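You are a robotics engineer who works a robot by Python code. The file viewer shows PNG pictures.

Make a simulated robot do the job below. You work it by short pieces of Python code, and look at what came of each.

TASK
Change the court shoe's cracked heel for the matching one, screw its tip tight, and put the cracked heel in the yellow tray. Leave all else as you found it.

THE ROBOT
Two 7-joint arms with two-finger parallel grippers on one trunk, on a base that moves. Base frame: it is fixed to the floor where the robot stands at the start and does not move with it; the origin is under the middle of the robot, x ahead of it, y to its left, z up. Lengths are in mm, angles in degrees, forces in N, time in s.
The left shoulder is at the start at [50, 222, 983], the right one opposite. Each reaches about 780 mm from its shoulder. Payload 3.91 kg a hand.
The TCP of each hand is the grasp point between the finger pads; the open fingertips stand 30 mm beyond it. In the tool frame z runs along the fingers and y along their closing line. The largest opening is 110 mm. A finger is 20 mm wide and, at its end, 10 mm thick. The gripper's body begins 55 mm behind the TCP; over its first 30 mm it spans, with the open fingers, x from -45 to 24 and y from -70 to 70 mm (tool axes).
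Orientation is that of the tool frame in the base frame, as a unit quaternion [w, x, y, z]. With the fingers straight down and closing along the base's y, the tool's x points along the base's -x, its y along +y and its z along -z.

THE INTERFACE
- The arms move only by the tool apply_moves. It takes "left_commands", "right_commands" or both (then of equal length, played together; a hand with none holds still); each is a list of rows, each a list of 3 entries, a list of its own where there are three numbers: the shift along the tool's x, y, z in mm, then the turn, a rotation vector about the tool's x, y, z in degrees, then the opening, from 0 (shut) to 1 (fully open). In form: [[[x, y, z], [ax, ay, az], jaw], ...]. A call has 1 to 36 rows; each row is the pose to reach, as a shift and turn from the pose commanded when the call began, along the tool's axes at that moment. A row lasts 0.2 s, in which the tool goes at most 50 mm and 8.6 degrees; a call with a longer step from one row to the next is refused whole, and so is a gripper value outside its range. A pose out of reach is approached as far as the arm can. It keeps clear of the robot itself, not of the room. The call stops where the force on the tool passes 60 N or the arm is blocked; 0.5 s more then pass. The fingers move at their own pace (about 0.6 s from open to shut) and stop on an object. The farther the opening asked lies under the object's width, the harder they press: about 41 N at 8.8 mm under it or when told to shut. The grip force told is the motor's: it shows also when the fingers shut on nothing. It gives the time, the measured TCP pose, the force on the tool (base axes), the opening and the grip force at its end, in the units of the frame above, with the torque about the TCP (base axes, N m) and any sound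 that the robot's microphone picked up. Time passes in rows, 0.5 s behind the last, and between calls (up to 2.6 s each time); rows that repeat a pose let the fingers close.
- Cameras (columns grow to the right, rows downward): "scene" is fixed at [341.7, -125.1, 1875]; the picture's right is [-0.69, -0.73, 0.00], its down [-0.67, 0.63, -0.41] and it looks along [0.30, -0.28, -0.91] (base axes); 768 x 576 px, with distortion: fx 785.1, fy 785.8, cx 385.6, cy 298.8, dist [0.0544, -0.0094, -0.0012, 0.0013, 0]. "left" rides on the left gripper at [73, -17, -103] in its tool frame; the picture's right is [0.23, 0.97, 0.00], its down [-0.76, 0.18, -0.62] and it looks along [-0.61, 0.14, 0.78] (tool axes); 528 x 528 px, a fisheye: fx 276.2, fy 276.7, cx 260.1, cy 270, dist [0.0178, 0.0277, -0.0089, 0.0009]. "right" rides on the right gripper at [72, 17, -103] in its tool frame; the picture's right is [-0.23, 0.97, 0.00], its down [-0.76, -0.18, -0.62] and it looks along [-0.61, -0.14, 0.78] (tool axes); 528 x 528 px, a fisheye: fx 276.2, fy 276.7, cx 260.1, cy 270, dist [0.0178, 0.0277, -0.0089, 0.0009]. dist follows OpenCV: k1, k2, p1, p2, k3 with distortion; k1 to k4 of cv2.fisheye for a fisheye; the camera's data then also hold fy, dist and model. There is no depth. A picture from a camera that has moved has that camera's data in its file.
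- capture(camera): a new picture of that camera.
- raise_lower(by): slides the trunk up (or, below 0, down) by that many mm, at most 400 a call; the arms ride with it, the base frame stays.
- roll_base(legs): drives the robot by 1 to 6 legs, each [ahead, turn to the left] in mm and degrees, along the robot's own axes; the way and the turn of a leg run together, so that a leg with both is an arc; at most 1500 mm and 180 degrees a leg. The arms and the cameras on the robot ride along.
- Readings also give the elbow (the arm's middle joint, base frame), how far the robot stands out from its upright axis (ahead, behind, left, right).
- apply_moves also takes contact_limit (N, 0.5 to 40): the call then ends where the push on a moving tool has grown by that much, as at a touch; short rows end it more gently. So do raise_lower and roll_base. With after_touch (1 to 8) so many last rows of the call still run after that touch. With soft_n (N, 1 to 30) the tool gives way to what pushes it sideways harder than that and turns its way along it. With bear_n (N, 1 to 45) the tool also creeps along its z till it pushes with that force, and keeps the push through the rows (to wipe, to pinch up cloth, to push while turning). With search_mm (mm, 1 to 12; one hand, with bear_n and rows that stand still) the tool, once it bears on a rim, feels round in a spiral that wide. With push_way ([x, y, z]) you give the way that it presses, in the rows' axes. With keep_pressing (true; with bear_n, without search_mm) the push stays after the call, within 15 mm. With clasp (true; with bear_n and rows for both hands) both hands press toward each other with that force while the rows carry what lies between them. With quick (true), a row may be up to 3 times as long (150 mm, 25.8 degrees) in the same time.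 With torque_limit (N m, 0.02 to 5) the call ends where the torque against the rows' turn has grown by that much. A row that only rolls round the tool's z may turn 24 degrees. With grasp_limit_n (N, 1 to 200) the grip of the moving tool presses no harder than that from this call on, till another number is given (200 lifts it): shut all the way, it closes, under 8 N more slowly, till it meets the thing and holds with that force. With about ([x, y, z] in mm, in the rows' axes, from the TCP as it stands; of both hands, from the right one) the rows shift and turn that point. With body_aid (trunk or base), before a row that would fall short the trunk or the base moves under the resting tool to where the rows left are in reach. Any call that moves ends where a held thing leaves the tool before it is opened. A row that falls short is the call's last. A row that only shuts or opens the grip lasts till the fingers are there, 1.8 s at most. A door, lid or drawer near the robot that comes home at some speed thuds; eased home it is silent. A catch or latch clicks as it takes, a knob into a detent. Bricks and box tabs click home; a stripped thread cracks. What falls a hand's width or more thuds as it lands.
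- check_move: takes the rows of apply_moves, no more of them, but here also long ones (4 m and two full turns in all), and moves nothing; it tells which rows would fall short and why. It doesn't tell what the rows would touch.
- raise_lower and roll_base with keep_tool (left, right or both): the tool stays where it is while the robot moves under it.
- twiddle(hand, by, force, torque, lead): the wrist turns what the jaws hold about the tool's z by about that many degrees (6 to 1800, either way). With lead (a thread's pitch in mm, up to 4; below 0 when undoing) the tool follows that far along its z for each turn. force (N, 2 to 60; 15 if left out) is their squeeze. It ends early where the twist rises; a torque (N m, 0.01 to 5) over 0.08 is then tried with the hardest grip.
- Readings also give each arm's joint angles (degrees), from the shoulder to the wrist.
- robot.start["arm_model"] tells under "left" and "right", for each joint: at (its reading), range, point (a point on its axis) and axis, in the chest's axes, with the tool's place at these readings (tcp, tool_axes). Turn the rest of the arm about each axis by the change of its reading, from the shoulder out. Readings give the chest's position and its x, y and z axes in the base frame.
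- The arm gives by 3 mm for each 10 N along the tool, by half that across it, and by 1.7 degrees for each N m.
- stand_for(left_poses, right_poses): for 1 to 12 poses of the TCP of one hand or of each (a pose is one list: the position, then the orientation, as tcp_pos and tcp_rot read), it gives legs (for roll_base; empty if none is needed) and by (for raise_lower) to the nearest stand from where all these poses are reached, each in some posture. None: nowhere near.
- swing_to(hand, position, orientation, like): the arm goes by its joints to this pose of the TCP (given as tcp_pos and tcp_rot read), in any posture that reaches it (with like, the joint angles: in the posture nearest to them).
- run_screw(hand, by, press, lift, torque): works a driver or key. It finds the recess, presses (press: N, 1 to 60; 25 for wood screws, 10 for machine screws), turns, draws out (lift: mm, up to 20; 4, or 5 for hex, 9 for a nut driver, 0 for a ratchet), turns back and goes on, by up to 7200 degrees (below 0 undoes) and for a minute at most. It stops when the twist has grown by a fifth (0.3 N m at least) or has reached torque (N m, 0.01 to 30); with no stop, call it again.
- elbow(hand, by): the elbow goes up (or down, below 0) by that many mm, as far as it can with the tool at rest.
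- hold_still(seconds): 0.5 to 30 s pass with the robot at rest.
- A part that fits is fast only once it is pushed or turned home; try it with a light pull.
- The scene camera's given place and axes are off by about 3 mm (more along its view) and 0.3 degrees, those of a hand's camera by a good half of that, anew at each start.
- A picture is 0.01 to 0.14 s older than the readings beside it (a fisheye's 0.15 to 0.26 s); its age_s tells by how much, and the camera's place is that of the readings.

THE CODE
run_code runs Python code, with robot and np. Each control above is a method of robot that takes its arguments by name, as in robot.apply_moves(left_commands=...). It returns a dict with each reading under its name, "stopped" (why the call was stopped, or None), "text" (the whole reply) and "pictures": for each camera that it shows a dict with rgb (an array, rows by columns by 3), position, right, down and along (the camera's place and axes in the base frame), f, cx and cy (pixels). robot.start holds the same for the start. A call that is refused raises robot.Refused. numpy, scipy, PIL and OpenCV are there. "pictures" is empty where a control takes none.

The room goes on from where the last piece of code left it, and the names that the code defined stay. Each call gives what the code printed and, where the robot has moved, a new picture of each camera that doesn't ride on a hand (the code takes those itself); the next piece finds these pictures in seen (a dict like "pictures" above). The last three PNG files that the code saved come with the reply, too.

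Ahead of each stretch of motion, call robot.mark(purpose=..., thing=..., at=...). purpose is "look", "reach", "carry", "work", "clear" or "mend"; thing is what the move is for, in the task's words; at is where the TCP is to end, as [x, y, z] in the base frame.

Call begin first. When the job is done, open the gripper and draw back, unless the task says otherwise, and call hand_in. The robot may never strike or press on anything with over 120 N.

Request:
begin()

```text
The code runs in /workdir/runs/start0.
time_s: 0.0
left_tcp_pos: [341.5, 7.3, 1172.0]
left_tcp_rot: [-0.001, -0.001, 1.0, -0.002]
left_contact_force: [0.1, -0.1, -0.4]
left_torque: [0.0, 0.01, 0.03]
left_grip_width: 110.0
left_grasp_force: 0.1
left_joint angles: [144.4, 5.9, -93.6, 61.6, -40.4, 115.2, -114.3]
left_elbow: [222.9, 233.0, 1223.4]
right_tcp_pos: [315.8, -341.1, 1164.3]
right_tcp_rot: [0.0, 0.0, 1.0, -0.001]
right_contact_force: [-0.1, 0.6, 0.7]
right_torque: [0.03, -0.02, 0.02]
right_grip_width: 109.8
right_grasp_force: 0.0
right_joint angles: [-0.4, 140.3, 29.1, 80.7, -38.4, 115.2, -162.9]
right_elbow: [66.4, -406.0, 1216.8]
trunk travel left (down, up): [-225.0, 257.0]
robot x, y, heading: [-0.6, -0.0, 0.0]
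stands out: [387.0, 293.0, 297.0, 476.0]
chest position: [-0.1, 0.8, 982.7]
chest axes: [[1.0, 0.0, 0.0], [0.0, 1.0, 0.0], [0.0, 0.0, 1.0]]
at 0 s; pictures: scene
```

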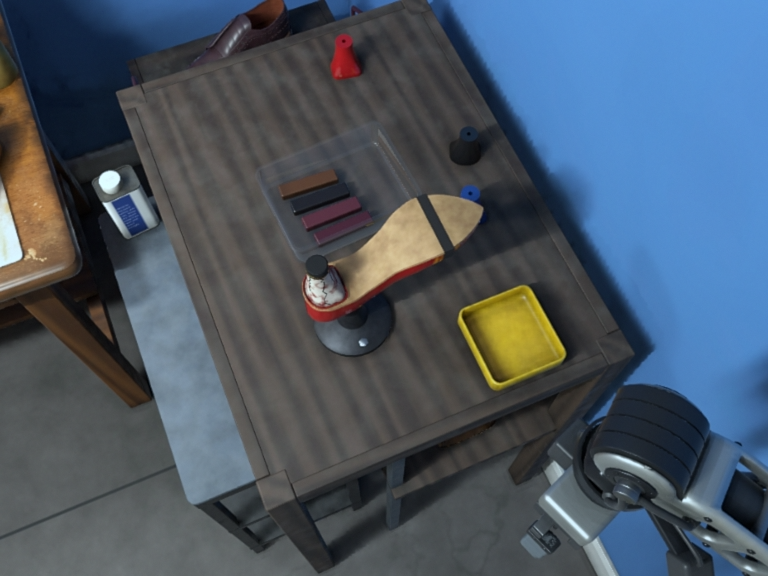

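```python
from PIL import Image
import cv2
print(robot.start.keys())
print(robot.start['arm_model'])
P={}
for c in ['scene','left','right']:
    r=robot.capture(camera=c)
    p=r['pictures'][c]; P[c]=p
    print(c,{k:v for k,v in p.items() if k!='rgb'})
    Image.fromarray(p['rgb']).save(c+'0.png')
im=Image.fromarray(P['scene']['rgb']).crop((230,10,590,400)).resize((1080,1170),Image.LANCZOS); im.save('scene0.png')
```

```text
dict_keys(['stopped', 'text', 'time_s', 'left_tcp_pos', 'left_tcp_rot', 'left_contact_force', 'left_torque', 'left_grip_width', 'left_grasp_force', 'left_joint angles', 'left_elbow', 'right_tcp_pos', 'right_tcp_rot', 'right_contact_force', 'right_torque', 'right_grip_width', 'right_grasp_force', 'right_joint angles', 'right_elbow', 'trunk travel left (down, up)', 'robot x, y, heading', 'stands out', 'chest position', 'chest axes', 'pictures', 'arm_model'])
{'left': {'at': [144.36, 5.94, -93.61, 61.6, -40.44, 115.16, -114.33], 'range': [[-66.0, 170.0], [-23.0, 147.0], [-147.0, 147.0], [2.0, 144.0], [-164.0, 164.0], [-115.0, 115.0], [-172.0, 172.0]], 'point': [[50.0, 157.8, 0.0], [50.0, 222.2, 0.0], [101.7, 231.5, 72.2], [224.7, 233.2, 241.5], [268.3, 168.5, 294.5], [341.5, 7.2, 378.0], [341.5, 7.1, 323.0]], 'axis': [[0.0, -1.0, 0.0], [-0.8127, 0.0, 0.5827], [-0.5796, -0.1036, -0.8083], [0.8072, 0.0626, -0.5869], [-0.3736, 0.824, -0.426], [0.9108, 0.4129, -0.0001], [-0.0003, 0.0009, 1.0]], 'slides': [False, False, False, False, False, False, False], 'tcp': [341.5, 7.0, 188.0], 'tool_axes': [[-1.0, -0.0009, -0.0003], [-0.0009, 1.0, -0.0009], [0.0003, -0.0009, -1.0]]}, 'right': {'at': [-0.41, 140.27, 29.14, 80.73, -38.41, 115.16, -162.92], 'range': [[-66.0, 170.0], [-23.0, 147.0], [-147.0, 147.0], [2.0, 144.0], [-164.0, 164.0], [-115.0, 115.0], [-172.0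, 172.0]], 'point': [[50.0, -157.8, 0.0], [50.0, -222.2, 0.0], [50.5, -279.3, 68.7], [69.2, -405.0, 235.0], [146.2, -394.2, 288.3], [315.6, -342.0, 371.5], [315.6, -342.0, 316.5]], 'axis': [[0.0, -1.0, 0.0], [-1.0, 0.0, 0.0072], [0.0055, -0.6391, 0.7691], [-0.4829, 0.6717, 0.5617], [0.8651, 0.2667, 0.4248], [-0.2942, 0.9557, -0.0008], [-0.0002, -0.0009, -1.0]], 'slides': [False, False, False, False, False, False, False], 'tcp': [315.6, -342.1, 181.5], 'tool_axes': [[-1.0, -0.0005, 0.0002], [-0.0005, 1.0, -0.0009], [-0.0002, -0.0009, -1.0]]}}
scene {'position': array([ 341.7, -125.1, 1875. ]), 'right': array([-0.6853, -0.7282,  0.    ]), 'down': array([-0.6654,  0.6262, -0.4064]), 'along': array([ 0.2959, -0.2785, -0.9137]), 'f': 785.1, 'cx': 385.6, 'cy': 298.8, 'fy': 785.8, 'dist': array([ 0.0544, -0.0094, -0.0012,  0.0013,  0.    ]), 'model': 'radial', 'age_s': 0.044}
left {'position': array([ 268.5,  -11.6, 1274.5]), 'right': array([-2.279e-01,  9.737e-01, -5.000e-04]), 'down': array([0.762 , 0.1787, 0.6225]), 'along': array([ 0.6062,  0.1415, -0.7826]), 'f': 276.2, 'cx': 260.1, 'cy': 270.0, 'fy': 276.7, 'dist': array([ 0.0178,  0.0277, -0.0089,  0.0009]), 'model': 'fisheye', 'age_s': 0.211}
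right {'position': array([ 243.7, -325.5, 1268.8]), 'right': array([ 0.2267,  0.974 , -0.0027]), 'down': array([ 0.762 , -0.1756,  0.6233]), 'along': array([ 0.6067, -0.1434, -0.7819]), 'f': 276.2, 'cx': 260.1, 'cy': 270.0, 'fy': 276.7, 'dist': array([ 0.0178,  0.0277, -0.0089,  0.0009]), 'model': 'fisheye', 'age_s': 0.18}
at 0 s; pictures: left0.png, right0.png, scene0.png
```

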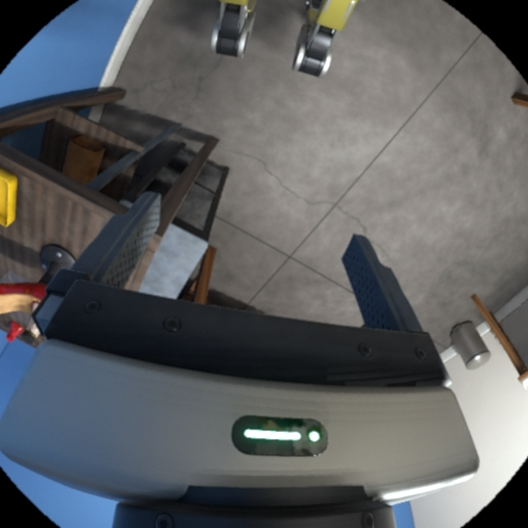

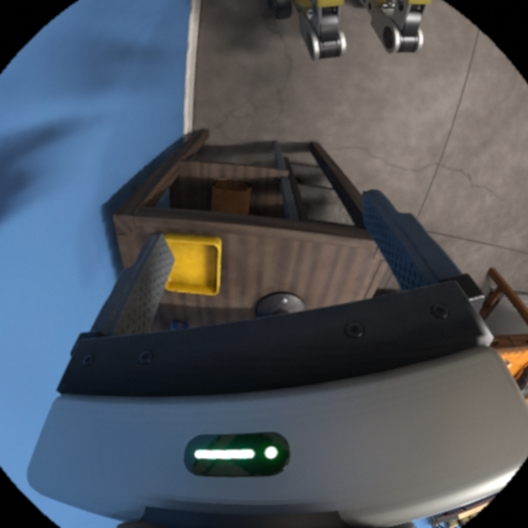

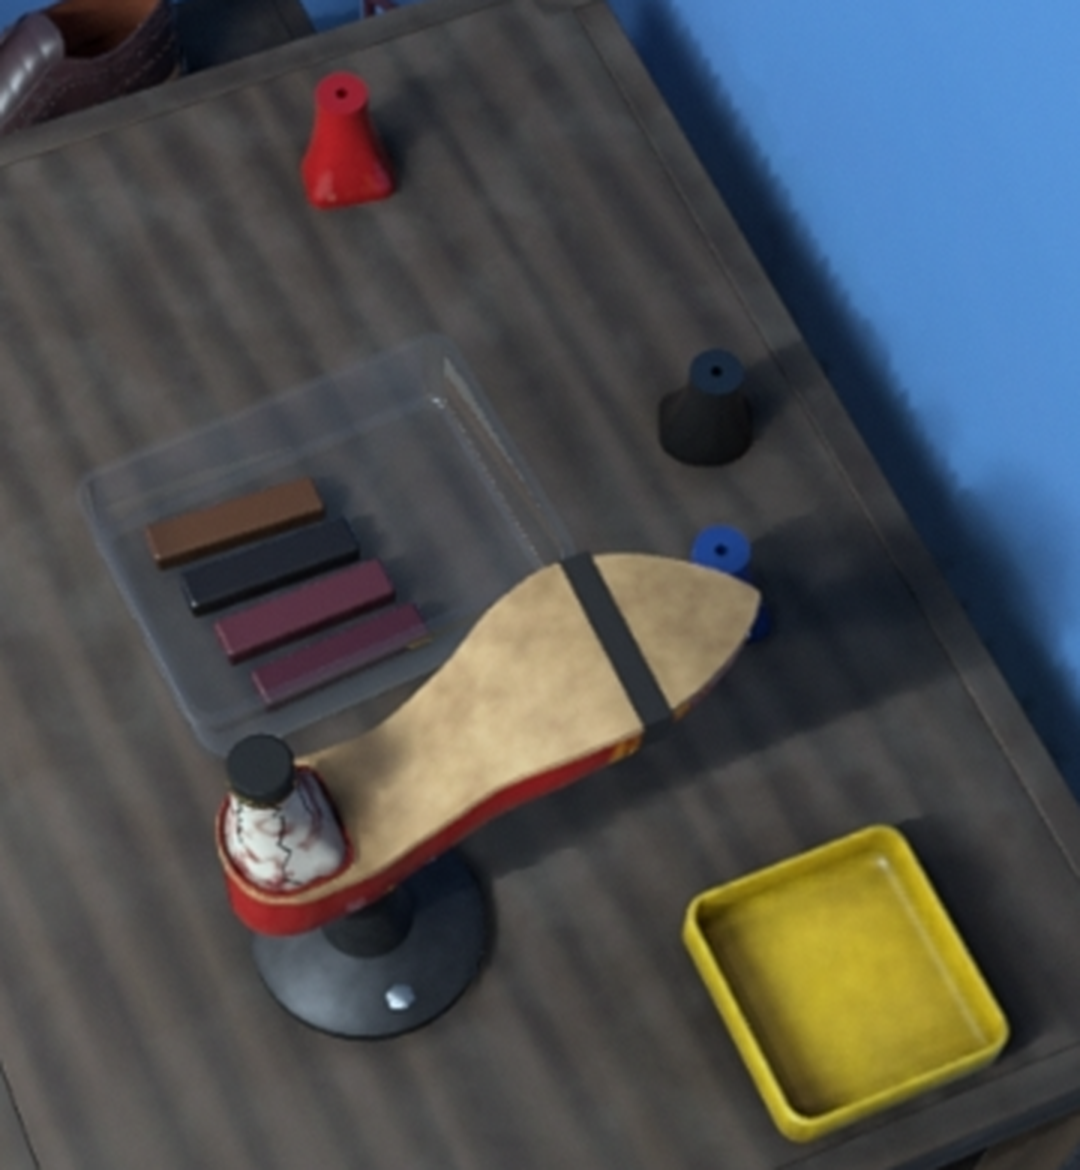

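```python
from scipy.spatial.transform import Rotation as Rot
def ray(p,u,v):
    K=np.array([[p['f'],0,p['cx']],[0,p['fy'],p['cy']],[0,0,1.]])
    pt=np.array([[[u,v]]],float)
    if p['model']=='fisheye':
        x,y=cv2.fisheye.undistortPoints(pt,K,np.array(p['dist'],float))[0,0]
    else:
        x,y=cv2.undistortPoints(pt,K,np.array(p['dist'],float))[0,0]
    d=x*np.array(p['right'])+y*np.array(p['down'])+np.array(p['along'])
    return np.array(p['position'],float),d/np.linalg.norm(d)
def onz(p,u,v,z):
    o,d=ray(p,u,v); return o+d*(z-o[2])/d[2]
def proj(p,X):
    X=np.atleast_2d(np.array(X,float))-p['position']
    C=np.stack([X@p['right'],X@p['down'],X@p['along']],1)
    K=np.array([[p['f'],0,p['cx']],[0,p['fy'],p['cy']],[0,0,1.]])
    if p['model']=='fisheye':
        r=np.hypot(C[:,0],C[:,1]); th=np.arctan2(r,C[:,2]); k=p['dist']
        td=th*(1+k[0]*th**2+k[1]*th**4+k[2]*th**6+k[3]*th**8)
        return np.stack([p['cx']+p['f']*td*C[:,0]/r,p['cy']+p['fy']*td*C[:,1]/r],1)
    return cv2.projectPoints(C,np.zeros(3),np.zeros(3),K,np.array(p['dist'],float))[0][:,0]
def tri(obs):
    A=np.zeros((3,3));b=np.zeros(3);rs=[]
    for p,u,v in obs:
        o,d=ray(p,u,v);M=np.eye(3)-np.outer(d,d);A+=M;b+=M@o;rs.append((o,d))
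    X=np.linalg.solve(A,b)
    return X.round(1),[round(float(np.linalg.norm(np.cross(X-o,d))),1) for o,d in rs]
from PIL import ImageDraw
def crop(p,box,s,name,grid=None,marks=None,gamma=1):
    a=p['rgb'] if gamma==1 else (255*(p['rgb']/255.)**gamma).astype(np.uint8)
    im=Image.fromarray(a).crop(box).resize((int((box[2]-box[0])*s),int((box[3]-box[1])*s)),Image.BICUBIC)
    d=ImageDraw.Draw(im)
    if grid:
        for u in range((box[0]//grid+1)*grid,box[2],grid):
            x=(u+.5-box[0])*s; d.line([x,0,x,8],fill='yellow'); d.text((x+2,8),str(u),fill='yellow')
            for v in range((box[1]//grid+1)*grid,box[3],grid):
                y=(v+.5-box[1])*s; d.ellipse([x-1,y-1,x+1,y+1],fill='cyan')
        for v in range((box[1]//grid+1)*grid,box[3],grid):
            y=(v+.5-box[1])*s; d.line([0,y,8,y],fill='yellow'); d.text((10,y-4),str(v),fill='yellow')
    if marks is not None:
        for u,v in marks:
            x=(u+.5-box[0])*s;y=(v+.5-box[1])*s; d.ellipse([x-1.5,y-1.5,x+1.5,y+1.5],fill=(0,255,0))
    im.save(name); return im
crop(P['right'],(100,180,400,350),4,'a.png',20)
crop(P['left'],(0,130,200,360),5,'b.png',20)
crop(P['scene'],(280,230,400,370),8,'c.png',10)
S,L,R_=P['scene'],P['left'],P['right']
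print('tray corner',tri([(S,497,390),(R_,221,238)]))
print('tray corner',tri([(S,459,317),(R_,220,295)]))
print('table corner',tri([(S,632,355),(R_,113,214)]))
print('bolt',tri([(S,363,343),(R_,285,300),(L,58,254)]))
```

```text
tray corner (array([ 468.7, -447.3,  872.6]), [0.2, 0.2])
tray corner (array([ 570.2, -477.4,  900.4]), [1.6, 1.6])
table corner (array([ 377.3, -621.8,  864.5]), [2.9, 2.9])
bolt (array([ 638.7, -365.8,  871. ]), [2.7, 1.1, 2.1])
at 0 s; pictures: a.png, b.png, c.png
```

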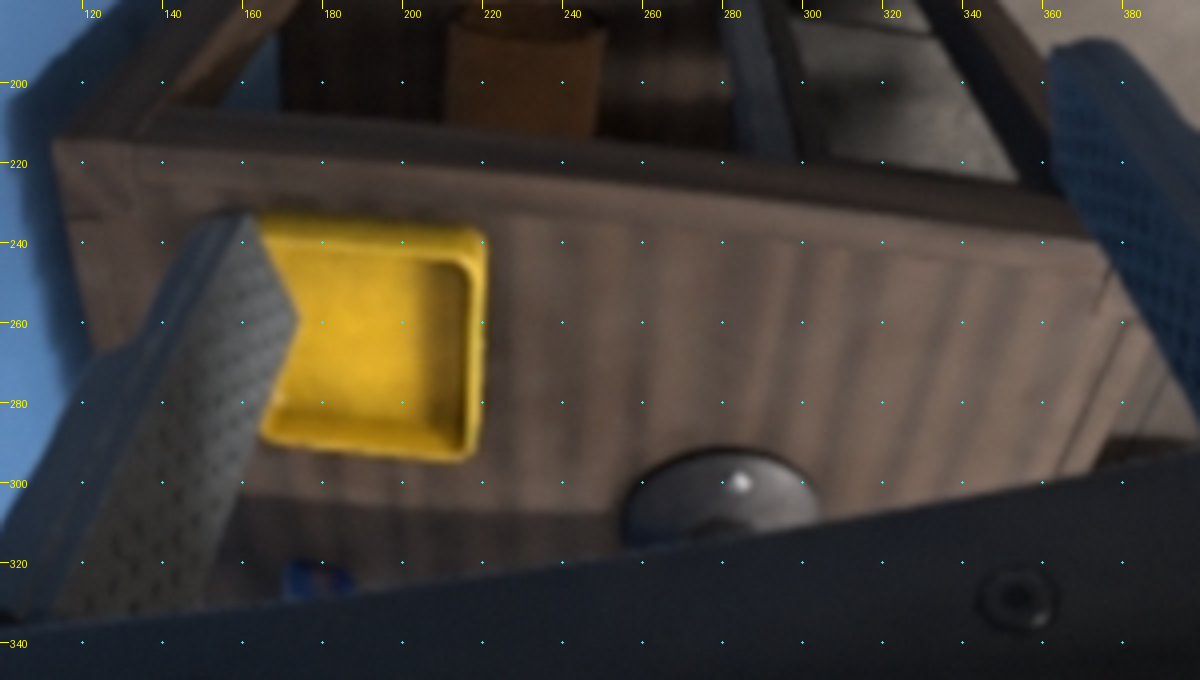

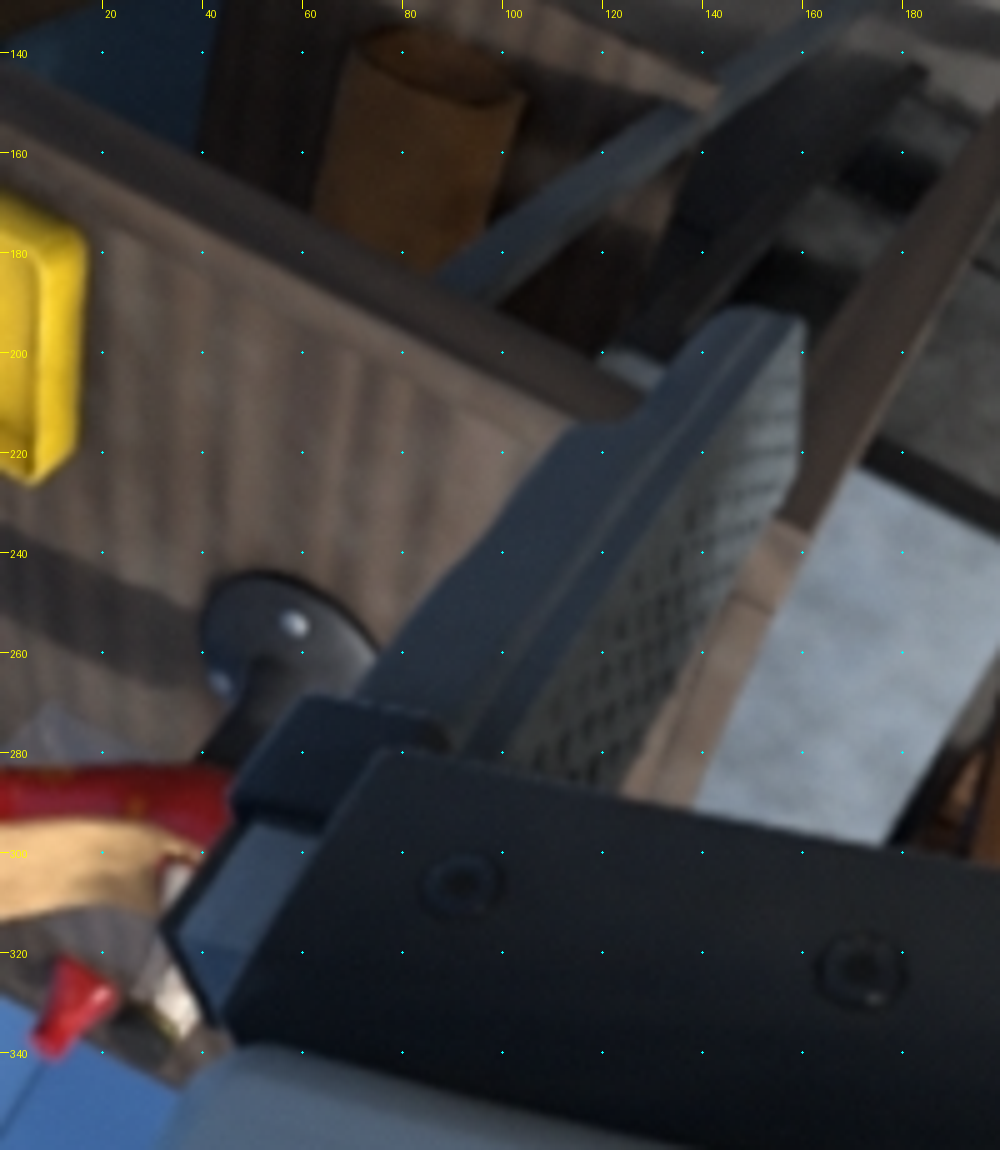

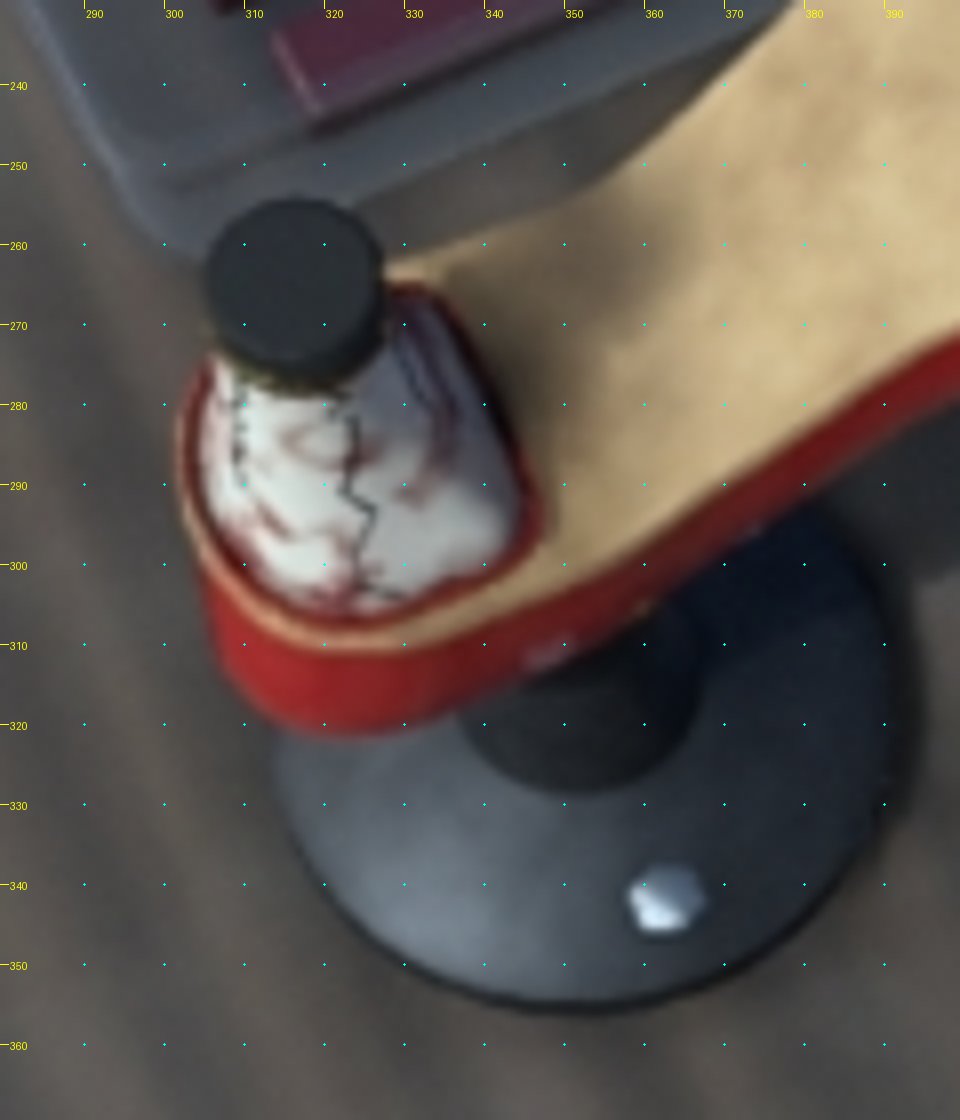

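```python
crop(P['left'],(0,290,70,360),14,'b.png',10,gamma=.7)
crop(P['scene'],(320,20,380,90),14,'c.png',10)
print('red top',tri([(S,343.5,40.5),(L,9.5,338)]))
print('tip',tri([(S,316,265),(L,32,341)]))
print('tray',tri([(S,497,390),(R_,220,238),(L,16,178)]))
print('tray',tri([(S,459,317),(R_,216,295),(L,6,226)]))
print('bolt',tri([(S,362.5,341.5),(R_,285,300),(L,58.5,254)]))
for z in (860,):
  for n,uv in dict(c1=(117,93),c2=(424,-3),c3=(632,355),c4=(266,510),red=(346,70),black=(465,150),blue=(470,215),stand=(353,322),tray=(513,340)).items():
    print(n,onz(S,*uv,z).round())
```

```text
red top (array([1029.4, -682.2,  896.7]), [1.2, 1.2])
tip (array([ 698.3, -344.4, 1050.2]), [3.2, 3.2])
tray (array([ 473.2, -450.7,  861.6]), [3.1, 1.7, 2.8])
tray (array([ 573.4, -483.8,  891.5]), [4.7, 6.1, 1.6])
bolt (array([ 641.3, -366.8,  868.3]), [2.3, 0.6, 2.4])
c1 [1222. -369.  860.]
c2 [1032. -863.  860.]
c3 [ 379. -621.  860.]
c4 [ 562. -125.  860.]
red [1009. -665.  860.]
black [ 769. -695.  860.]
blue [ 684. -619.  860.]
stand [ 676. -377.  860.]
tray [ 505. -520.  860.]
at 0 s; pictures: b.png, c.png
```

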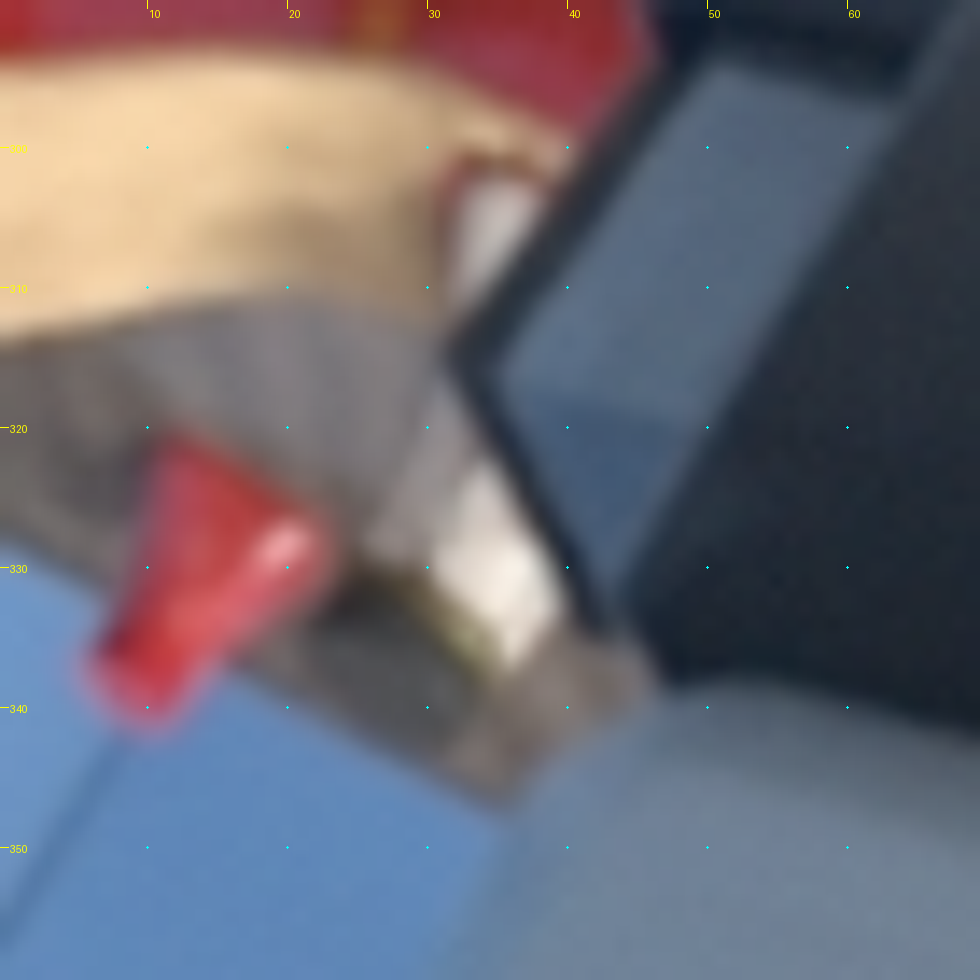

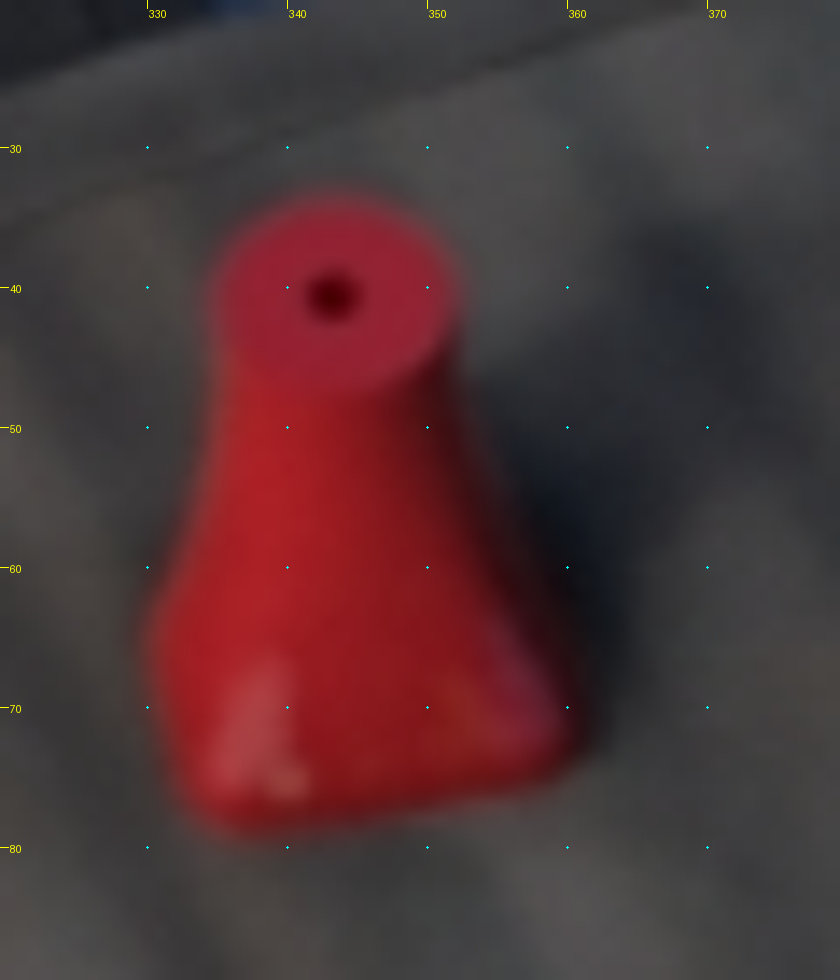

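```python
T=np.array([.938,-.347,0]);N=np.array([.347,.938,0])
def tn(X): return np.round([X@T,X@N,X[2]])
print('wheels',tri([(L,230,42),(R_,326,45)]),tri([(L,312,60),(R_,403,40)]))
for n,(p,u,v,z) in dict(w1=(L,230,50,0),w2=(L,312,70,0),w3=(R_,326,55,0),w4=(R_,403,50,0),leg=(S,322,570,0),legL=(L,215,142,0),legR=(R_,315,145,0),legR2=(R_,203,132,0),benchleg=(S,258,550,0),bl=(L,227,170,0),wall1=(R_,192,0,0),wall2=(R_,190,130,0),wall3=(S,600,560,0),oleg=(S,140,402,0),ocorner=(S,80,275,800),o2=(S,0,0,800),o3=(S,0,300,800),back=(S,90,175,0)).items():
    X=onz(p,u,v,z);print(n,X.round(),tn(X))
X,e=tri([(S,192,503),(L,208,243)]);print('bench corner',X,e,tn(X))
for uv in [(100,215),(192,503),(255,480)]:
    Y=onz(S,*uv,X[2]);print(Y.round(),tn(Y))
def Q(R): q=Rot.from_matrix(R).as_quat(); return [q[3],q[0],q[1],q[2]]
def RM(q): return Rot.from_quat([q[1],q[2],q[3],q[0]]).as_matrix()
D0=RM([0,0,1,0])
def down(yaw,tilt=0):
    # yaw: heading of the hand (-x tool); tilt: fingers lean toward the heading
    return Rot.from_euler('z',yaw,degrees=True).as_matrix()@Rot.from_euler('y',-tilt,degrees=True).as_matrix()@D0
for name,poses in dict(tip=[[698,-344,1060]+Q(down(-20))],red=[[1020,-675,900]+Q(down(-20))],red45=[[1020,-675,900]+Q(down(-30,45))],red70=[[1020,-675,900]+Q(down(-30,70))]).items():
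  for h in ('left','right'):
    try:
        r=robot.stand_for(**{h+'_poses':poses});print(name,h,r['text'] if r else r)
    except Exception as e: print(name,h,e)
```

```text
wheels (array([ 170.8, -121.2,  405.3]), [0.1, 0.1]) (array([169.6, 114.2, 413.6]), [2.3, 2.3])
w1 [ 159. -165.    0.] [ 207. -100.    0.]
w2 [161. 187.   0.] [ 86. 231.   0.]
w3 [180. -33.   0.] [180.  31.   0.]
w4 [182. 321.   0.] [ 60. 364.   0.]
leg [ 560. -133.    0.] [572.  69.   0.]
legL [ 577. -151.    0.] [594.  59.   0.]
legR [ 574. -148.    0.] [590.  60.   0.]
legR2 [ 398. -629.    0.] [ 592. -452.    0.]
benchleg [693. -56.   0.] [669. 188.   0.]
bl [702. -72.   0.] [683. 176.   0.]
wall1 [-181. -511.    0.] [   7. -542.    0.]
wall2 [ 372. -684.    0.] [ 586. -512.    0.]
wall3 [ 147. -607.    0.] [ 349. -518.    0.]
oleg [1161.  -67.    0.] [1112.  340.    0.]
ocorner [1034. -144.  800.] [1020.  224.  800.]
o2 [1576. -352.  800.] [1600.  217.  800.]
o3 [1080.  -35.  800.] [1025.  342.  800.]
back [1788. -355.   -0.] [1800.  288.   -0.]
bench corner [689.2 -54.1 658.3] [3.4, 3.4] [665. 188. 658.]
[1200. -239.  658.] [1208.  192.  658.]
[690. -51. 658.] [665. 192. 658.]
[ 652. -142.  658.] [660.  93. 658.]
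tip left legs: [[0.0, -45.0], [212.1, 0.0], [0.0, -15.0]]
by: 100.0
tip right legs: [[0.0, -18.4], [237.2, 0.0], [0.0, 18.4]]
by: 100.0
red left legs: None
by: None
red right legs: None
by: None
red45 left legs: None
by: None
red45 right legs: None
by: None
red70 left legs: None
by: None
red70 right legs: [[0.0, -33.7], [270.4, 0.0], [0.0, 63.7]]
by: 0.0
at 0 s; pictures: scene
```

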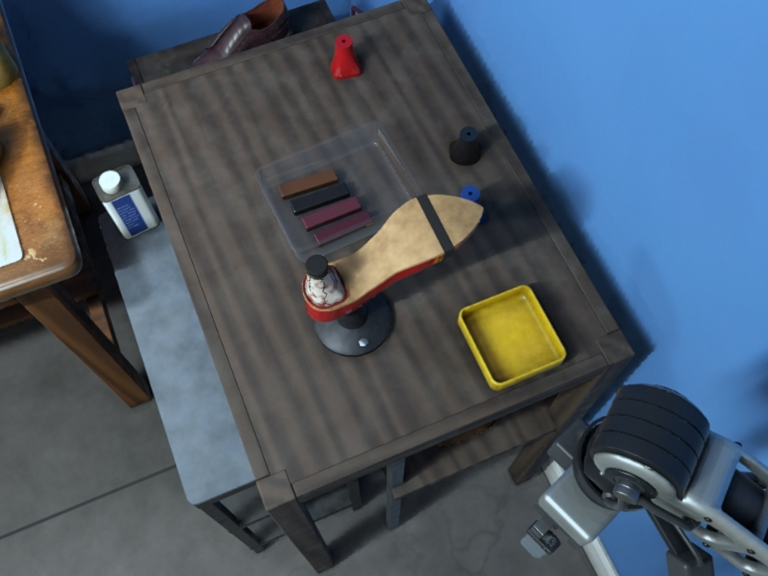

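```python
a,b=onz(S,334,79.3,850),onz(S,360,75.3,850);d=b-a;print('red flat',a.round(),b.round(),np.degrees(np.arctan2(d[1],d[0])))
a,b=onz(S,335,266,990),onz(S,347.5,294,990);d=b-a;print('seat flat',a.round(),b.round(),np.degrees(np.arctan2(d[1],d[0])))
a,b=onz(S,316,265,1050),onz(S,484,209,1040);d=b-a;print('shoe',a.round(),b.round(),np.degrees(np.arctan2(d[1],d[0])))
for z in (895,905,915,925): print(onz(S,343.2,40.6,z).round(1))
for z in (840,850,860): print(onz(S,346,68,z).round(1))
Z180=np.diag([-1,-1,1.])
def endof(legs,x=0,y=0,h=0):
    for a,t in legs:
        if abs(t)<1e-6: x+=a*np.cos(np.radians(h));y+=a*np.sin(np.radians(h))
        else:
            r=a/np.radians(t);x+=r*(np.sin(np.radians(h+t))-np.sin(np.radians(h)));y-=r*(np.cos(np.radians(h+t))-np.cos(np.radians(h)));h+=t
    return x,y,h
for tilt in (30,45,55,62,70,80):
  for yaw in (-45,-30,-15):
    r=robot.stand_for(right_poses=[[1012,-668,905]+Q(down(yaw,tilt)@Z180)])
    if r['legs'] is None: print(tilt,yaw,None)
    else:
        x,y,h=endof(r['legs']);print(tilt,yaw,np.round([x,y,h]),tn(np.array([x,y,0])),r['by'])
crop(P['right'],(240,0,440,80),5,'a.png',20,gamma=.7)
crop(P['left'],(190,0,380,90),5,'b.png',20,gamma=.7)
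```

```text
red flat [1015. -643.  850.] [ 992. -679.  850.] -122.38624104312608
seat flat [ 705. -379.  990.] [ 665. -365.  990.] 159.84822242784716
shoe [ 696. -347. 1050.] [ 617. -550. 1040.] -111.34365360742736
[1031.7 -681.8  895. ]
[1024.6 -676.1  905. ]
[1017.6 -670.4  915. ]
[1010.5 -664.7  925. ]
[1024.8 -678.1  840. ]
[1018.2 -672.8  850. ]
[1011.6 -667.4  860. ]
30 -45 None
30 -30 None
30 -15 None
45 -45 None
45 -30 None
45 -15 None
55 -45 [900. 224. -15.] [766. 523.   0.] 0.0
55 -30 None
55 -15 None
62 -45 [900. 224.   0.] [766. 523.   0.] 0.0
62 -30 [ 225. -150.   30.] [263. -63.   0.] 0.0
62 -15 None
70 -45 [ 225. -150.   30.] [263. -63.   0.] 0.0
70 -30 [ 225. -150.   30.] [263. -63.   0.] 0.0
70 -15 [ 225. -150.   30.] [263. -63.   0.] 0.0
80 -45 [ 225. -150.   30.] [263. -63.   0.] 0.0
80 -30 [ 225. -150.   30.] [263. -63.   0.] 0.0
80 -15 [ 225. -150.   30.] [263. -63.   0.] 0.0
at 0 s; pictures: scene, a.png, b.png
```

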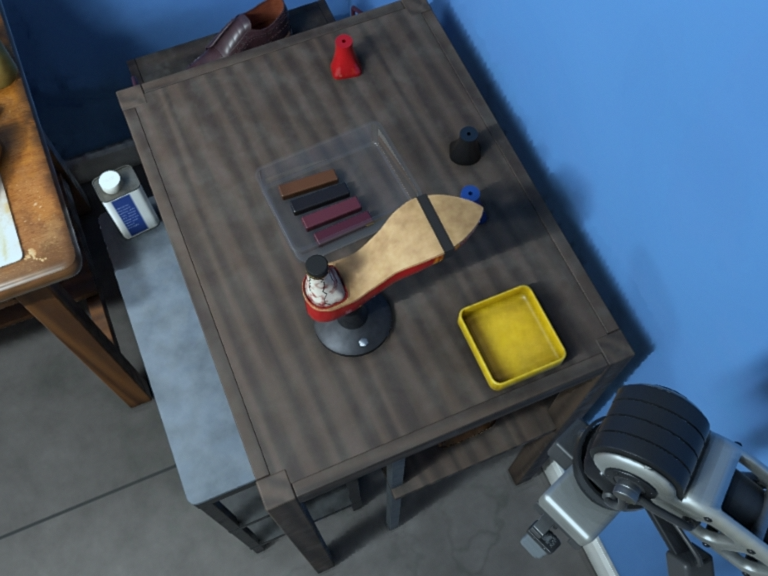

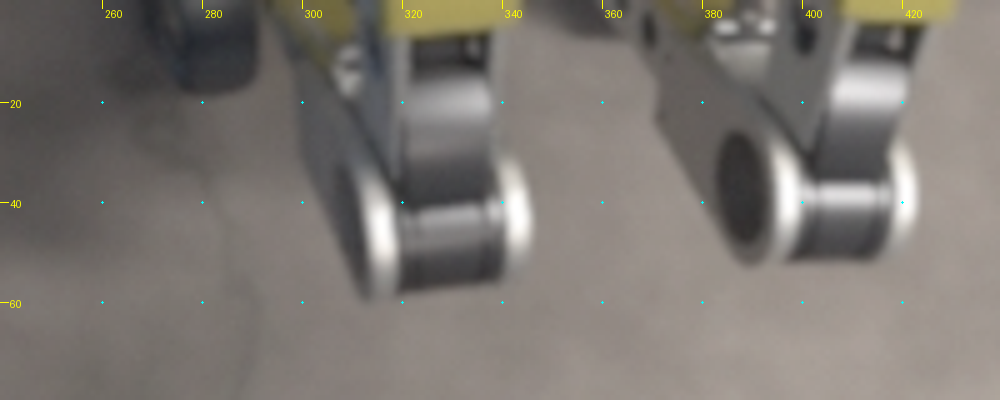

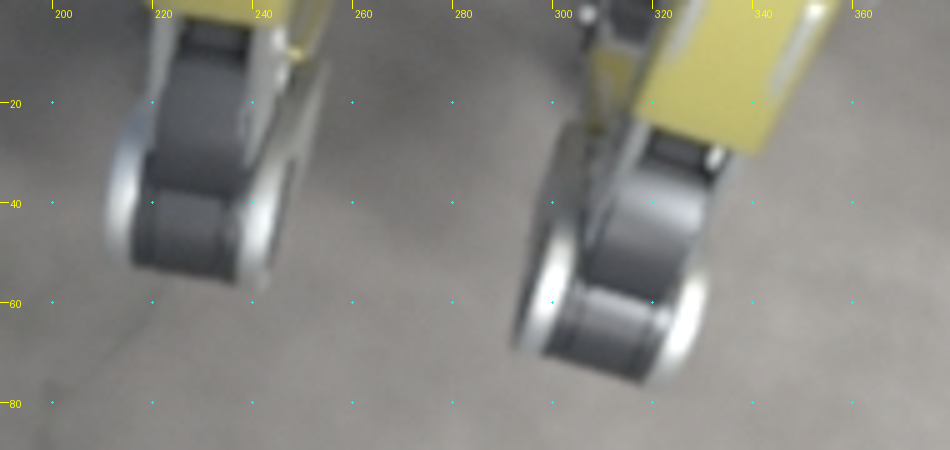

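```python
from scipy.optimize import least_squares
AM=robot.start['arm_model']
def Rz(a): return Rot.from_euler('z',a,degrees=True).as_matrix()
def rodr(ax,a):
    K=np.array([[0,-ax[2],ax[1]],[ax[2],0,-ax[0]],[-ax[1],ax[0],0]]);return np.eye(3)+np.sin(a)*K+(1-np.cos(a))*K@K
MA={h:dict(at=np.array(m['at']),pt=np.array(m['point']),ax=np.array(m['axis'])/np.linalg.norm(m['axis'],axis=1)[:,None],tcp=np.array(m['tcp']),R=np.array(m['tool_axes']).T,rg=np.array(m['range'])) for h,m in AM.items()}
def fk(h,q,base=(0,0,0,983)):
    m=MA[h];R=Rz(base[2]);t=np.array([base[0],base[1],base[3]],float);pts=[]
    for i in range(7):
        pts.append(R@m['pt'][i]+t)
        Ri=rodr(m['ax'][i],np.radians(q[i]-m['at'][i]))
        t=t+R@(m['pt'][i]-Ri@m['pt'][i]);R=R@Ri
    return R@m['tcp']+t,R@m['R'],np.array(pts)
def ik(h,p,R,base,q0,w=0.02,elb=None):
    m=MA[h]
    def f(q):
        a,B,pts=fk(h,q,base)
        r=[a-p,300*Rot.from_matrix(B@R.T).as_rotvec(),w*(q-q0)]
        if elb is not None: r.append(0.03*(pts[3]-elb))
        return np.concatenate(r)
    s=least_squares(f,np.clip(q0,m['rg'][:,0]+1,m['rg'][:,1]-1),bounds=(m['rg'][:,0],m['rg'][:,1]),max_nfev=60)
    return s.x,np.linalg.norm(s.fun[:6])
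def XY(t,n,z=0): return t*T+n*N+np.array([0,0,z])
def B(t,n,th,z): X=XY(t,n);return (X[0],X[1],th-20.3,z)
rng=np.random.default_rng(0)
def sols(h,p,R,base,n=14):
    out=[]
    for i in range(n):
        q0=rng.uniform(MA[h]['rg'][:,0],MA[h]['rg'][:,1])
        q,e=ik(h,np.array(p,float),R,base,q0,w=0.003)
        if e<1: out.append(q)
    out.sort(key=lambda q:fk(h,q,base)[2][3][2])
    for q in out: print('  ',q.round(),'elbow',tn(fk(h,q,base)[2][3]),'wrist',tn(fk(h,q,base)[2][5]))
print('pick');sols('right',[1012,-667,903],down(-32.4,52)@Z180,B(290,-60,60,1130))
print('place');sols('right',[698,-344,1025],down(69.3,52)@Z180,B(290,-60,60,1130))
print('place th10');sols('right',[698,-344,1025],down(69.3,52)@Z180,B(290,-60,10,1130))
print('tip');sols('left',[698,-344,1065],down(-20),B(290,-60,10,1130))
print('knee',[onz(R_,u,v,405).round() for u,v in [(310,58),(344,54),(386,52),(420,50)]],[onz(L,u,v,405).round() for u,v in [(213,50),(243,57),(293,69),(325,76)]])
print('wheel',onz(R_,270,15,110).round(),onz(R_,290,15,110).round())
print('post',tn(onz(S,393,528,0)),tn(onz(R_,279,143,0)),'shelf',tn(tri([(S,394,490),(R_,288,170)])[0]), 'bleg',tn(onz(S,357,510,0)))
```

```text
pick
   [  14.   54.   54.   49.    9.  -51. -172.] elbow [ 751. -209.  978.] wrist [1034. -243. 1020.]
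   [ 39.  47.  75.  49. 164.  50. -16.] elbow [ 769. -135.  986.] wrist [1034. -243. 1020.]
   [   6.   58.   48.   49. -163.   49.   16.] elbow [ 748. -232.  987.] wrist [1034. -243. 1020.]
   [   2.   60.   44.   49. -158.   48.   20.] elbow [ 747. -244.  995.] wrist [1034. -243. 1020.]
   [ -24.   74.   29.   49. -135.   38.   41.] elbow [ 751. -284. 1057.] wrist [1034. -243. 1020.]
   [ 78.  48. 109.  49. 127.  34. -49.] elbow [ 800.  -88. 1084.] wrist [1034. -243. 1020.]
   [  12.   94.  -52.   49.   71.  -21. -118.] elbow [ 771. -267. 1136.] wrist [1034. -243. 1020.]
   [ -10.   96.  -36.   49.   75.  -19. -116.] elbow [ 775. -260. 1145.] wrist [1034. -243. 1020.]
   [-26.  99. -29.  49. -99.  15.  67.] elbow [ 780. -248. 1156.] wrist [1034. -243. 1020.]
place
   [-14.  32.  81. 130. -81. 115. -29.] elbow [ 629. -265.  894.] wrist [ 773. -230. 1142.]
   [-37.  34.  84. 130. -73.  96. -34.] elbow [ 598. -339.  940.] wrist [ 773. -230. 1142.]
   [116. 144. -92. 130. -63.  75. -42.] elbow [ 570. -402. 1029.] wrist [ 773. -230. 1142.]
   [ 120.   18.   93.  130.  -99. -115.    7.] elbow [ 724.   26. 1266.] wrist [ 773. -230. 1142.]
   [ 125.   18.   94.  130.   79.  110. -172.] elbow [ 718.   12. 1289.] wrist [ 773. -230. 1142.]
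   [ 126.   18.   94.  130.   78.  109. -172.] elbow [ 717.   11. 1290.] wrist [ 773. -230. 1142.]
   [ 140.   19.   96.  130.   73.   95. -168.] elbow [ 698.  -34. 1340.] wrist [ 773. -230. 1142.]
   [ 150.   20.   97.  130.   69.   86. -165.] elbow [ 683.  -70. 1365.] wrist [ 773. -230. 1142.]
   [ 159.   22.   98.  130.   65.   79. -162.] elbow [ 669. -104. 1380.] wrist [ 773. -230. 1142.]
place th10
   [ 45.  27. -19. 103.  83. -92. 147.] elbow [ 600. -364.  954.] wrist [ 773. -230. 1142.]
   [ 47.  32. -24. 103. -93.  87. -32.] elbow [ 601. -384.  968.] wrist [ 773. -230. 1142.]
   [ 52.  40. -35. 103.  94. -78. 148.] elbow [ 604. -415.  999.] wrist [ 773. -230. 1142.]
   [ 63.  48. -52. 103. 104. -66. 145.] elbow [ 605. -445. 1047.] wrist [ 773. -230. 1142.]
   [ 83.  54. -79. 103. 118. -53. 140.] elbow [ 605. -463. 1111.] wrist [ 773. -230. 1142.]
   [ 89.  54. -87. 103. -58.  50. -43.] elbow [ 605. -464. 1128.] wrist [ 773. -230. 1142.]
   [ 96.  54. -95. 103. -53.  47. -46.] elbow [ 604. -464. 1146.] wrist [ 773. -230. 1142.]
   [ 125.   45. -136.  103.  -14.   35.  -74.] elbow [ 598. -435. 1245.] wrist [ 773. -230. 1142.]
   [ -45.  146.   27.  103. -164.  -35.   83.] elbow [ 593. -396. 1295.] wrist [ 773. -230. 1142.]
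   [ -44.  147.   25.  103. -161.  -35.   80.] elbow [ 592. -390. 1300.] wrist [ 773. -230. 1142.]
tip
   [  90.  -17.  -56.   49.   66. -115.   51.] elbow [ 594.  114. 1141.] wrist [ 774.  -81. 1255.]
   [108. -12. -92.  49. 107. -97.  53.] elbow [ 584.  134. 1216.] wrist [ 774.  -81. 1255.]
   [110. -13. -98.  49. 113. -94.  52.] elbow [ 580.  132. 1227.] wrist [ 774.  -81. 1255.]
   [ 112.  -13. -100.   49.  -65.   93. -129.] elbow [ 579.  131. 1232.] wrist [ 774.  -80. 1255.]
   [ 115.  -14. -107.   49.  124.  -90.   49.] elbow [ 572.  126. 1246.] wrist [ 774.  -81. 1255.]
   [ 116.  -14. -108.   49.  -55.   89. -131.] elbow [ 571.  125. 1248.] wrist [ 774.  -80. 1255.]
knee [array([ 202., -174.,  405.]), array([203., -73., 405.]), array([206.,  57., 405.]), array([202., 173., 405.])] [array([ 202., -164.,  405.]), array([207., -76., 405.]), array([208.,  70., 405.]), array([201., 165., 405.])]
wheel [  -6. -234.  110.] [   8. -162.  110.]
post [ 593. -114.    0.] [ 607. -105.    0.] shelf [ 591. -110.  468.] bleg [663. -53.   0.]
at 0 s; pictures: none, as the robot has not moved
```

```python
def show(r,hs=('left','right')):
    print('t',r['time_s'],'stopped',r['stopped'],'base',r['robot x, y, heading'],'chest',r['chest position'])
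    for h in hs:
        print(h,'pos',r[h+'_tcp_pos'],'rot',r[h+'_tcp_rot'],'F',r[h+'_contact_force'],'M',r[h+'_torque'],'w',r[h+'_grip_width'],r[h+'_grasp_force'],'\n   q',r[h+'_joint angles'],'elbow tn',tn(np.array(r[h+'_elbow'])))
def cap(c,name=None):
    p=robot.capture(camera=c)['pictures'][c]
    if name: Image.fromarray(p['rgb']).resize((p['rgb'].shape[1]*2,p['rgb'].shape[0]*2),Image.BICUBIC).save(name)
    return p
robot.mark(purpose='reach',thing='heel tip',at=[592,-212,1312])
r=robot.raise_lower(by=140); show(r)
r=robot.roll_base(legs=[[0,-20.3],[286,0]]); show(r); print(r['text'])
last=r
L1=cap('left','l.png');R1=cap('right','r.png')
```

```text
t 2.3 stopped None base [-0.6, -0.0, 0.0] chest [0.9, -0.1, 1122.7]
left pos [340.6, 7.3, 1309.9] rot [-0.001, -0.001, 1.0, -0.002] F [0.7, -0.4, -0.4] M [0.0, -0.02, 0.0] w 110.0 0.1 
   q [144.3, 5.9, -93.5, 61.5, -40.5, 115.3, -114.3] elbow tn [ 129.  294. 1364.]
right pos [315.6, -341.5, 1302.3] rot [0.0, 0.0, 1.0, 0.0] F [-0.8, 0.0, 0.1] M [0.0, 0.01, -0.02] w 109.8 0.1 
   q [-0.4, 140.3, 29.1, 80.6, -38.4, 115.2, -163.0] elbow tn [ 206. -359. 1357.]
t 9.9 stopped stopped in leg 2: the robot was blocked (the scanner: something stands in the base's way); the commanded pose is now the measured one base [257.4, -93.6, -20.0] chest [258.1, -93.8, 1121.8]
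left pos [580.4, -204.3, 1310.6] rot [0.001, 0.172, 0.985, -0.001] F [-1.1, 0.4, 0.0] M [0.01, 0.02, -0.02] w 110.0 0.1 
   q [144.3, 5.8, -93.4, 61.2, -40.6, 115.4, -114.4] elbow tn [ 497.  233. 1362.]
right pos [437.3, -523.4, 1304.4] rot [-0.001, 0.173, 0.985, -0.001] F [-0.8, 0.1, -0.8] M [0.03, 0.01, -0.05] w 109.8 0.0 
   q [-0.5, 140.4, 29.2, 80.4, -38.4, 115.3, -163.0] elbow tn [ 346. -404. 1357.]
time_s: 9.9
left_tcp_pos: [580.4, -204.3, 1310.6]
left_tcp_rot: [0.001, 0.172, 0.985, -0.001]
left_contact_force: [-1.1, 0.4, 0.0]
left_torque: [0.01, 0.02, -0.02]
left_grip_width: 110.0
left_grasp_force: 0.1
left_joint angles: [144.3, 5.8, -93.4, 61.2, -40.6, 115.4, -114.4]
left_elbow: [547.1, 46.2, 1362.4]
right_tcp_pos: [437.3, -523.4, 1304.4]
right_tcp_rot: [-0.001, 0.173, 0.985, -0.001]
right_contact_force: [-0.8, 0.1, -0.8]
right_torque: [0.03, 0.01, -0.05]
right_grip_width: 109.8
right_grasp_force: 0.0
right_joint angles: [-0.5, 140.4, 29.2, 80.4, -38.4, 115.3, -163.0]
right_elbow: [184.4, -498.5, 1356.8]
trunk travel left (down, up): [-364.0, 119.0]
robot x, y, heading: [257.4, -93.6, -20.0]
stands out: [386.0, 293.0, 296.0, 475.0]
chest position: [258.1, -93.8, 1121.8]
chest axes: [[0.9399, -0.3414, 0.0], [0.3414, 0.9399, 0.0], [0.0, 0.0, 1.0]]
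stops so far: 1
stopped in leg 2: the robot was blocked (the scanner: something stands in the base's way); the commanded pose is now the measured one
at 10 s; pictures: scene, l.png, r.png
```

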